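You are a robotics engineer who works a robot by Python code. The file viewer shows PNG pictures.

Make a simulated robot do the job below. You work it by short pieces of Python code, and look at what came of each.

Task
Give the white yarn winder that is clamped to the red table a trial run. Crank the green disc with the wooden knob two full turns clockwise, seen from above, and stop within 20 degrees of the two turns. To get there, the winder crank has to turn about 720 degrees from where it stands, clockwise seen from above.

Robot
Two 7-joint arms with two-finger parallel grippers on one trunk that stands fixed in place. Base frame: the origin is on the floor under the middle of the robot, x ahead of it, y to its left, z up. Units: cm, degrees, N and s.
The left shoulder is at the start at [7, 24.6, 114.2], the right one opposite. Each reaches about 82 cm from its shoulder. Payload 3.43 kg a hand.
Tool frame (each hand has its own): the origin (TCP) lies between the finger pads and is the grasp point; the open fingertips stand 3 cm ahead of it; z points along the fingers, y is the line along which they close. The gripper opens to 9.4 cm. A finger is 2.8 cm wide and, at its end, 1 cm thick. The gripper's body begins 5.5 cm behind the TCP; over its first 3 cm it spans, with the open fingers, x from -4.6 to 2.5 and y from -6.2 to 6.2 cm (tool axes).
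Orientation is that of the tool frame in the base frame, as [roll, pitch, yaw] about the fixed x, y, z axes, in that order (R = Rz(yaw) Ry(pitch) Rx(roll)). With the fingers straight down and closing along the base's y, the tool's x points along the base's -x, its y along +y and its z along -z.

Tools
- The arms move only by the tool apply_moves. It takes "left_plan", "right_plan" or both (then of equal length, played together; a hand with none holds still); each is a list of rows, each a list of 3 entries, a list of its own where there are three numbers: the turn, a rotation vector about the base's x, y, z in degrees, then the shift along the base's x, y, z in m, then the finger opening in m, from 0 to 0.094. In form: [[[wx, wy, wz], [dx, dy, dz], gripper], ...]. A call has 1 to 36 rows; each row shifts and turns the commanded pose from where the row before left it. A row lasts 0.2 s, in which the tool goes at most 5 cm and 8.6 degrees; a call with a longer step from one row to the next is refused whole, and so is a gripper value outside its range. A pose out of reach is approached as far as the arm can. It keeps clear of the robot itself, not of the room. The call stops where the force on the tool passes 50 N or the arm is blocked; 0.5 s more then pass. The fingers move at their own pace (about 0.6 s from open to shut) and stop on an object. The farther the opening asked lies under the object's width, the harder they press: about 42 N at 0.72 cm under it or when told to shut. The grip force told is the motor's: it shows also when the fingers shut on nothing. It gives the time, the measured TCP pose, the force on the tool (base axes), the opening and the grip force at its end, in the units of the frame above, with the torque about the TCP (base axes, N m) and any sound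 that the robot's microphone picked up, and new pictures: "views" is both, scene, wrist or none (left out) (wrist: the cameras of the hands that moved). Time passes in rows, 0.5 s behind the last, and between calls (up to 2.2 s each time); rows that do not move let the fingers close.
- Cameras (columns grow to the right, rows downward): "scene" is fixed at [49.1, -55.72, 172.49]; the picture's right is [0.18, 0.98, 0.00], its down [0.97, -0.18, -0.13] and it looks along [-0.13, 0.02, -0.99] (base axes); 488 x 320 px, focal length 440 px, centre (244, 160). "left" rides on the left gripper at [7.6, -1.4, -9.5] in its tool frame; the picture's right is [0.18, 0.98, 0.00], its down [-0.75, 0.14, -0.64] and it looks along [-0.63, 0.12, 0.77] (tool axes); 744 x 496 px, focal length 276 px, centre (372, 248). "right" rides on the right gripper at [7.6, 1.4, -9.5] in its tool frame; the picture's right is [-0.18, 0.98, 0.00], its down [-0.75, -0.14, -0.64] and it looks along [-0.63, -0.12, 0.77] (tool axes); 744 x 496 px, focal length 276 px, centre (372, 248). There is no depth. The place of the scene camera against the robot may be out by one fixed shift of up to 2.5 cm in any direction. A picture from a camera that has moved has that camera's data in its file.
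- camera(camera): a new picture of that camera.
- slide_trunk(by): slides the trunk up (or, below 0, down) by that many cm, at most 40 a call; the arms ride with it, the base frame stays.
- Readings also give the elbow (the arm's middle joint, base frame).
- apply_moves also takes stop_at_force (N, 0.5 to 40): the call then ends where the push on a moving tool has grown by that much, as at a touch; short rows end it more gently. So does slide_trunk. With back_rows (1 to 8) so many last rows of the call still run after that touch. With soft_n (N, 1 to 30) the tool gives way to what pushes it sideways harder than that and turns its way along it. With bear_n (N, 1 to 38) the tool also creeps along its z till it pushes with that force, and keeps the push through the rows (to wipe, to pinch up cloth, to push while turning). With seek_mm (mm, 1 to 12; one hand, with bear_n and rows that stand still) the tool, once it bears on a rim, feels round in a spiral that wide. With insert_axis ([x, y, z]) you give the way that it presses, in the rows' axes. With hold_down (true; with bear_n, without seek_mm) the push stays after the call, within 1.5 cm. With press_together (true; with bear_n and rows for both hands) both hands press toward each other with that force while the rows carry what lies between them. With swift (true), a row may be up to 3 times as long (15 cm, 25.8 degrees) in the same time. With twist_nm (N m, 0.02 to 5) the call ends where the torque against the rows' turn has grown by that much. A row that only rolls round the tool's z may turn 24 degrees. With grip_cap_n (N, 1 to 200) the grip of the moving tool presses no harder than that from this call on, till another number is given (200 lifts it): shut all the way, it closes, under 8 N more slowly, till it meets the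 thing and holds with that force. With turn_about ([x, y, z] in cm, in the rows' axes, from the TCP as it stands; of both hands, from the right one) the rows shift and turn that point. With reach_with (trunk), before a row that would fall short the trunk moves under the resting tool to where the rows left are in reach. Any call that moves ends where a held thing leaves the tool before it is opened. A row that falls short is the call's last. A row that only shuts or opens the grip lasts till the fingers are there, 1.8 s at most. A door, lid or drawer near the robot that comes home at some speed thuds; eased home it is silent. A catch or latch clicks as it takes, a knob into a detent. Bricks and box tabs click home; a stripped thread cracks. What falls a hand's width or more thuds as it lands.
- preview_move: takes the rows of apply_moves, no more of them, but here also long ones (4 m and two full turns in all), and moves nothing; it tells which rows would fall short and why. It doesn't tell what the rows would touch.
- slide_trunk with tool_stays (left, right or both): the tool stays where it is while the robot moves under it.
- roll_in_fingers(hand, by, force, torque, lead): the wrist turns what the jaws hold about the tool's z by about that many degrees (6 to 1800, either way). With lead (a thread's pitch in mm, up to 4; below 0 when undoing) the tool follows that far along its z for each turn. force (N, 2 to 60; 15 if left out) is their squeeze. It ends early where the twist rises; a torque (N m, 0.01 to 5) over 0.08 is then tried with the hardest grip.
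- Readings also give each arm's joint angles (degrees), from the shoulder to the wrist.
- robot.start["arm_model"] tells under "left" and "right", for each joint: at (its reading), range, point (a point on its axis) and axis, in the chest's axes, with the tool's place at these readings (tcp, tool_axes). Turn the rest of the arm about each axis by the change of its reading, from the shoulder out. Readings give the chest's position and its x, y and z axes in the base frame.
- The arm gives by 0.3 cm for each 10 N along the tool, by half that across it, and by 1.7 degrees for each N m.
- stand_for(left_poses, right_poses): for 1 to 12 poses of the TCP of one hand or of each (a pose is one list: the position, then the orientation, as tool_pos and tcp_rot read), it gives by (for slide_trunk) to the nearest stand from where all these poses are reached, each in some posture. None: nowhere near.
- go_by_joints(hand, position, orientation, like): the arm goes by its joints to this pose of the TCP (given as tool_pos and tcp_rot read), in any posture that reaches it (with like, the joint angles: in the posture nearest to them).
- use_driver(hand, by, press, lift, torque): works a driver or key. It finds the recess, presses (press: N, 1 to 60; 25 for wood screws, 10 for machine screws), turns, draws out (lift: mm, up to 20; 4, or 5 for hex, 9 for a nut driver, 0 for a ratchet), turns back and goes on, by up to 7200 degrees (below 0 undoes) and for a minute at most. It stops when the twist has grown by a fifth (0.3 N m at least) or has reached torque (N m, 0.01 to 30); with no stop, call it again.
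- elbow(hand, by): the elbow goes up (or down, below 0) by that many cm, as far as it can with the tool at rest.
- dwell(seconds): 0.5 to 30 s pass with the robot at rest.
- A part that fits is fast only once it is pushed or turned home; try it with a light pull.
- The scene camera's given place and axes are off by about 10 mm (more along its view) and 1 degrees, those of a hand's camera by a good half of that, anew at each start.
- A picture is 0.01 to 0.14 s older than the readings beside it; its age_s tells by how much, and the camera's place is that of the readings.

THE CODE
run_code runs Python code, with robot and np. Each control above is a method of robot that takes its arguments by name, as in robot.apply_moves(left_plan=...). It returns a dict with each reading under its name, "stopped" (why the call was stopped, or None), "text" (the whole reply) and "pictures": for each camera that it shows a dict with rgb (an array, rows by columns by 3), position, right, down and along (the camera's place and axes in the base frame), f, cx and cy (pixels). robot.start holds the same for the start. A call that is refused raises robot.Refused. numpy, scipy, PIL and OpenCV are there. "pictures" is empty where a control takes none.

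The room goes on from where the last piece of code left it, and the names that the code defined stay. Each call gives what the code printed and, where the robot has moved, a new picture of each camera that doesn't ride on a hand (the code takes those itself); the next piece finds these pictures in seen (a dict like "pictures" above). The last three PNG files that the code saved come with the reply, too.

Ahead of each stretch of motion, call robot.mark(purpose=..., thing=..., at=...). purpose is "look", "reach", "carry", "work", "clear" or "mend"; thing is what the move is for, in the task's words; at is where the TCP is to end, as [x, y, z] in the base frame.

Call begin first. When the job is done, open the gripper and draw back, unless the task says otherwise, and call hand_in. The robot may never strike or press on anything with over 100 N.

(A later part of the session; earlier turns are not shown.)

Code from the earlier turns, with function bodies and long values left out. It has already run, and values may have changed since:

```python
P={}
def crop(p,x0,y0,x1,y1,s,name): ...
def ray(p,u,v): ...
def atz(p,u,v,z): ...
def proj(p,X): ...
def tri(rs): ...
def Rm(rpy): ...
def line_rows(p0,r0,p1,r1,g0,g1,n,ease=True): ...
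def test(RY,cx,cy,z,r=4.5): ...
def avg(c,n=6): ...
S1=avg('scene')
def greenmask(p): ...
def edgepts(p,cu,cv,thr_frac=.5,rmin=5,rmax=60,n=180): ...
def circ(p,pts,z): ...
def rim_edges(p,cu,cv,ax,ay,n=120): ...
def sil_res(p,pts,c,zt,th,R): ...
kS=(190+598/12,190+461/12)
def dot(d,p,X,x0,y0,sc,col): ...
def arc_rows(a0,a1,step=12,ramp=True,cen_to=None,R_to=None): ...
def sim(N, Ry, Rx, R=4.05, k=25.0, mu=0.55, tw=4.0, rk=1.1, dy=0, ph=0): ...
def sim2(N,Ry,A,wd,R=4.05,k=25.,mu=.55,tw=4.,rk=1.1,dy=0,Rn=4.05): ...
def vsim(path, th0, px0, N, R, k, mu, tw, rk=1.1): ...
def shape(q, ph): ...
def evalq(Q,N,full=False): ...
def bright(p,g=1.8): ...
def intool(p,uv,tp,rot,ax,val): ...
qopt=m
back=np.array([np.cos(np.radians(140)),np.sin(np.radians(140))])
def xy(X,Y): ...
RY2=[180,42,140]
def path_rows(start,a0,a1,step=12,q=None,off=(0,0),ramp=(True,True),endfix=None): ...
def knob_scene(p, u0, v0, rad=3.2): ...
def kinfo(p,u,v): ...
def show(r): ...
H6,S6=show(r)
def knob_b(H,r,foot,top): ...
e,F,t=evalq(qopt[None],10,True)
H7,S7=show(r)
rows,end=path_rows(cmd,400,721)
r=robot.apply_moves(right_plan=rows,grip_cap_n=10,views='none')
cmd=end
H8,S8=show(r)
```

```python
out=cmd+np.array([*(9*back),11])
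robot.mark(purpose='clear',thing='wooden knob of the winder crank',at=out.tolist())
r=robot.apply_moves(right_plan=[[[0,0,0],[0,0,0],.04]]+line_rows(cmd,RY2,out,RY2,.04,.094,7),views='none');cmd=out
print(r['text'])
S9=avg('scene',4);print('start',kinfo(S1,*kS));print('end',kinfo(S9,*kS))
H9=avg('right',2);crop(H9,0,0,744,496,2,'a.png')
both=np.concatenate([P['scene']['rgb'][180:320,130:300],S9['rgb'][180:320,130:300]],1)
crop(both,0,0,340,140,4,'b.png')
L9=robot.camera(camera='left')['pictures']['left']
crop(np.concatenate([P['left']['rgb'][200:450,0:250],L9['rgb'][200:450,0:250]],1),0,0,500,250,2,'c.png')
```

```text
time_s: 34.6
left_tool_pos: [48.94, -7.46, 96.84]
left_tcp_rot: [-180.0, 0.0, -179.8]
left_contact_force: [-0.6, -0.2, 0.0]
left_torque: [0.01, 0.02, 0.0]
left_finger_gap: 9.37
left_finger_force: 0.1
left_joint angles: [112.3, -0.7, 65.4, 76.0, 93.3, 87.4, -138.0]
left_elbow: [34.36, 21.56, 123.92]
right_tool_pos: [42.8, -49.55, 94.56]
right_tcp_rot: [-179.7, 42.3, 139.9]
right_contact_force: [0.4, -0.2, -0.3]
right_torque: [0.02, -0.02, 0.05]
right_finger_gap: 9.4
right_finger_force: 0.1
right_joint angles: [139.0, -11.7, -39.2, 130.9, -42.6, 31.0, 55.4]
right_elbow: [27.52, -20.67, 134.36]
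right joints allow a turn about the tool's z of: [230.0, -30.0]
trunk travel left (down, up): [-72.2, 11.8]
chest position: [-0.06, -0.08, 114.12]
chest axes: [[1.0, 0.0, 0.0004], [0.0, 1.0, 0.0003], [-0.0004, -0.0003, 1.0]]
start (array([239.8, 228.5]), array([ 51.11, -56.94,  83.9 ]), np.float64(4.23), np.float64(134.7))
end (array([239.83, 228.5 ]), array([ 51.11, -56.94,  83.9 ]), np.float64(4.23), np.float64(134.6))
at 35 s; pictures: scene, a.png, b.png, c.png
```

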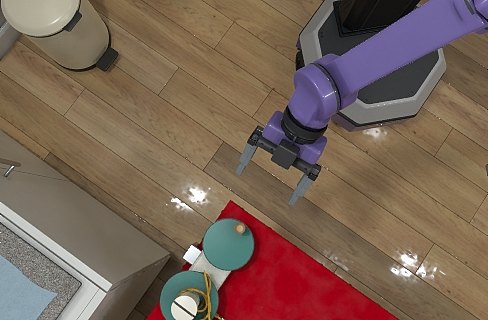

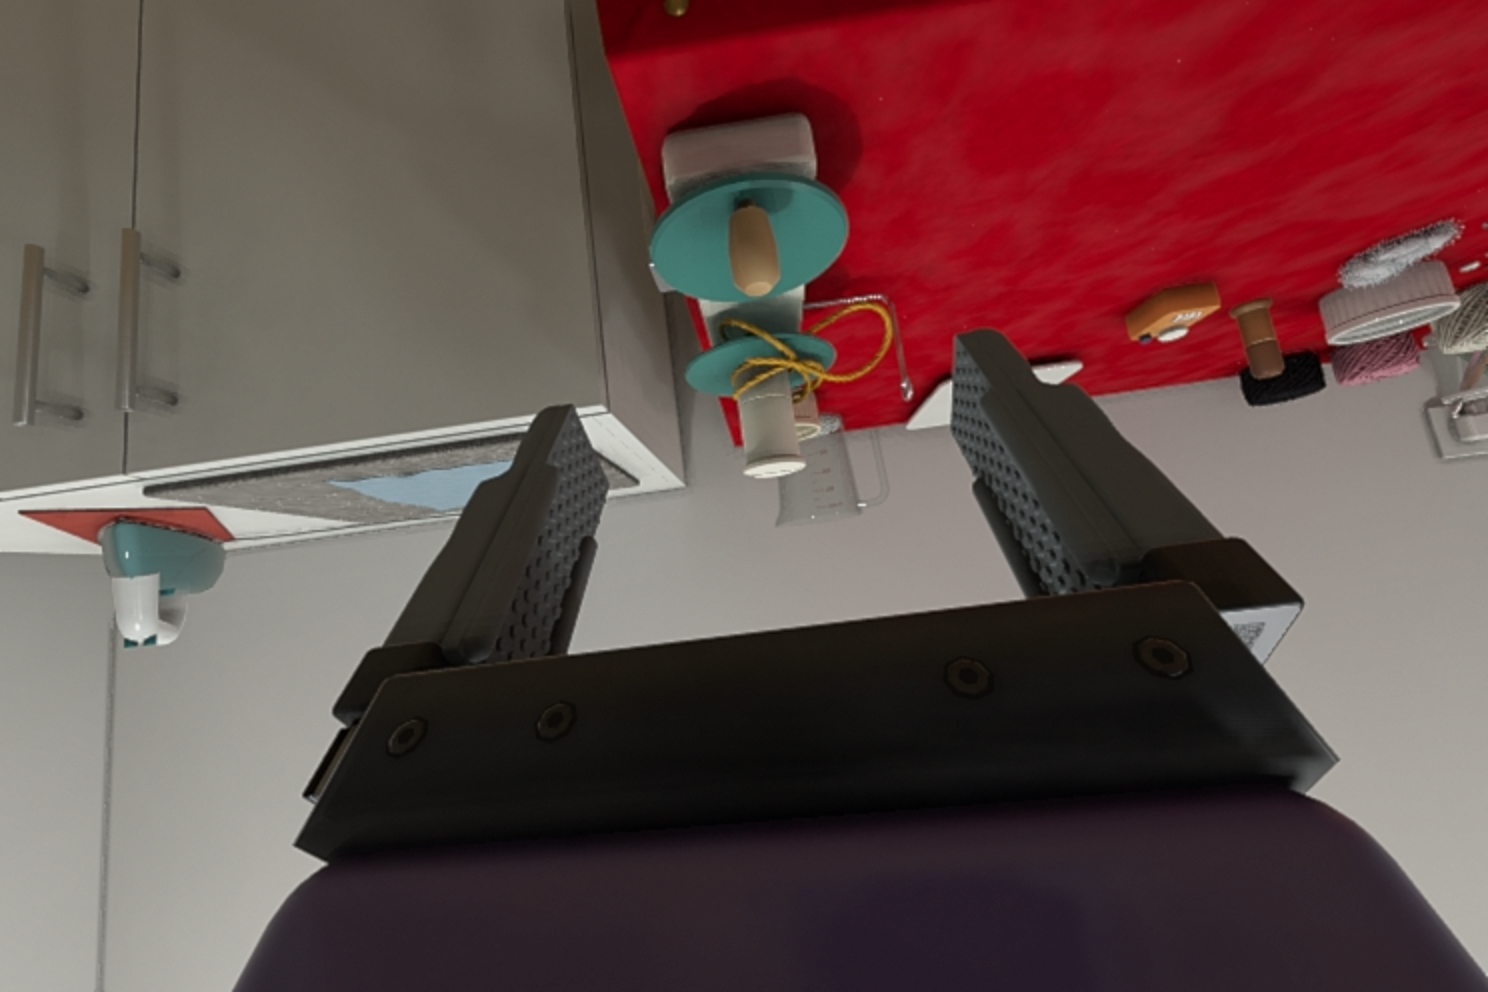

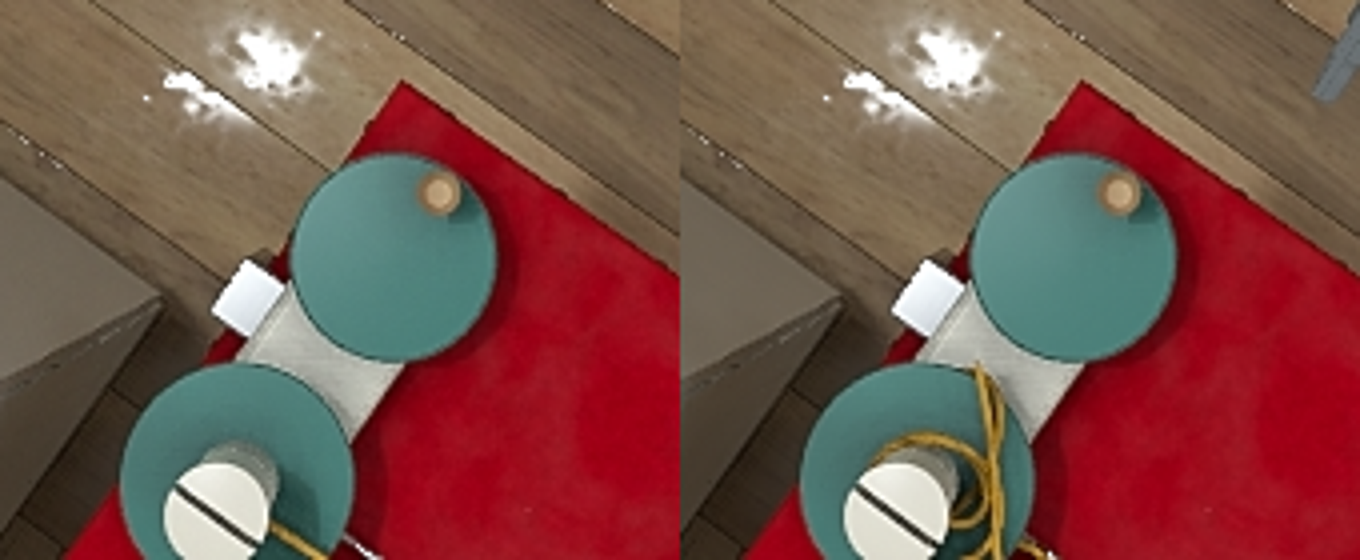

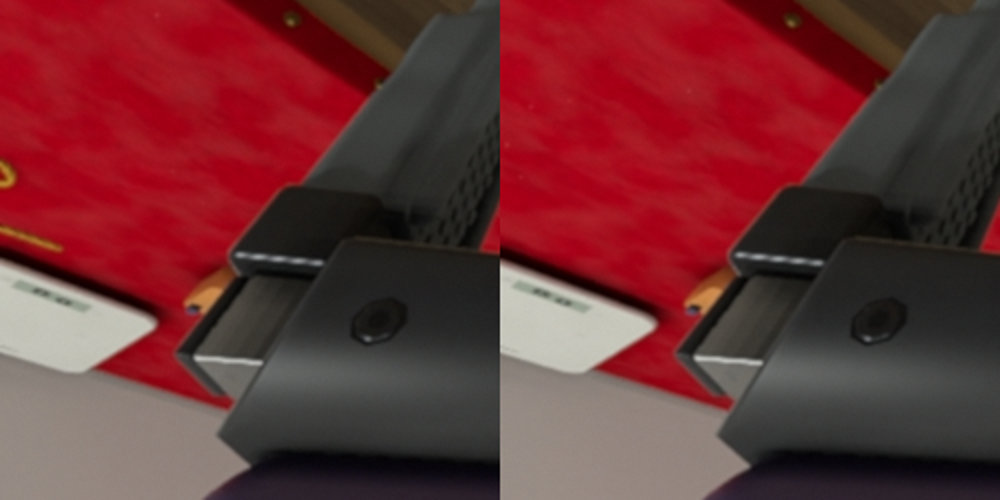

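Request:
hand_in()

```text
Handed in.
```

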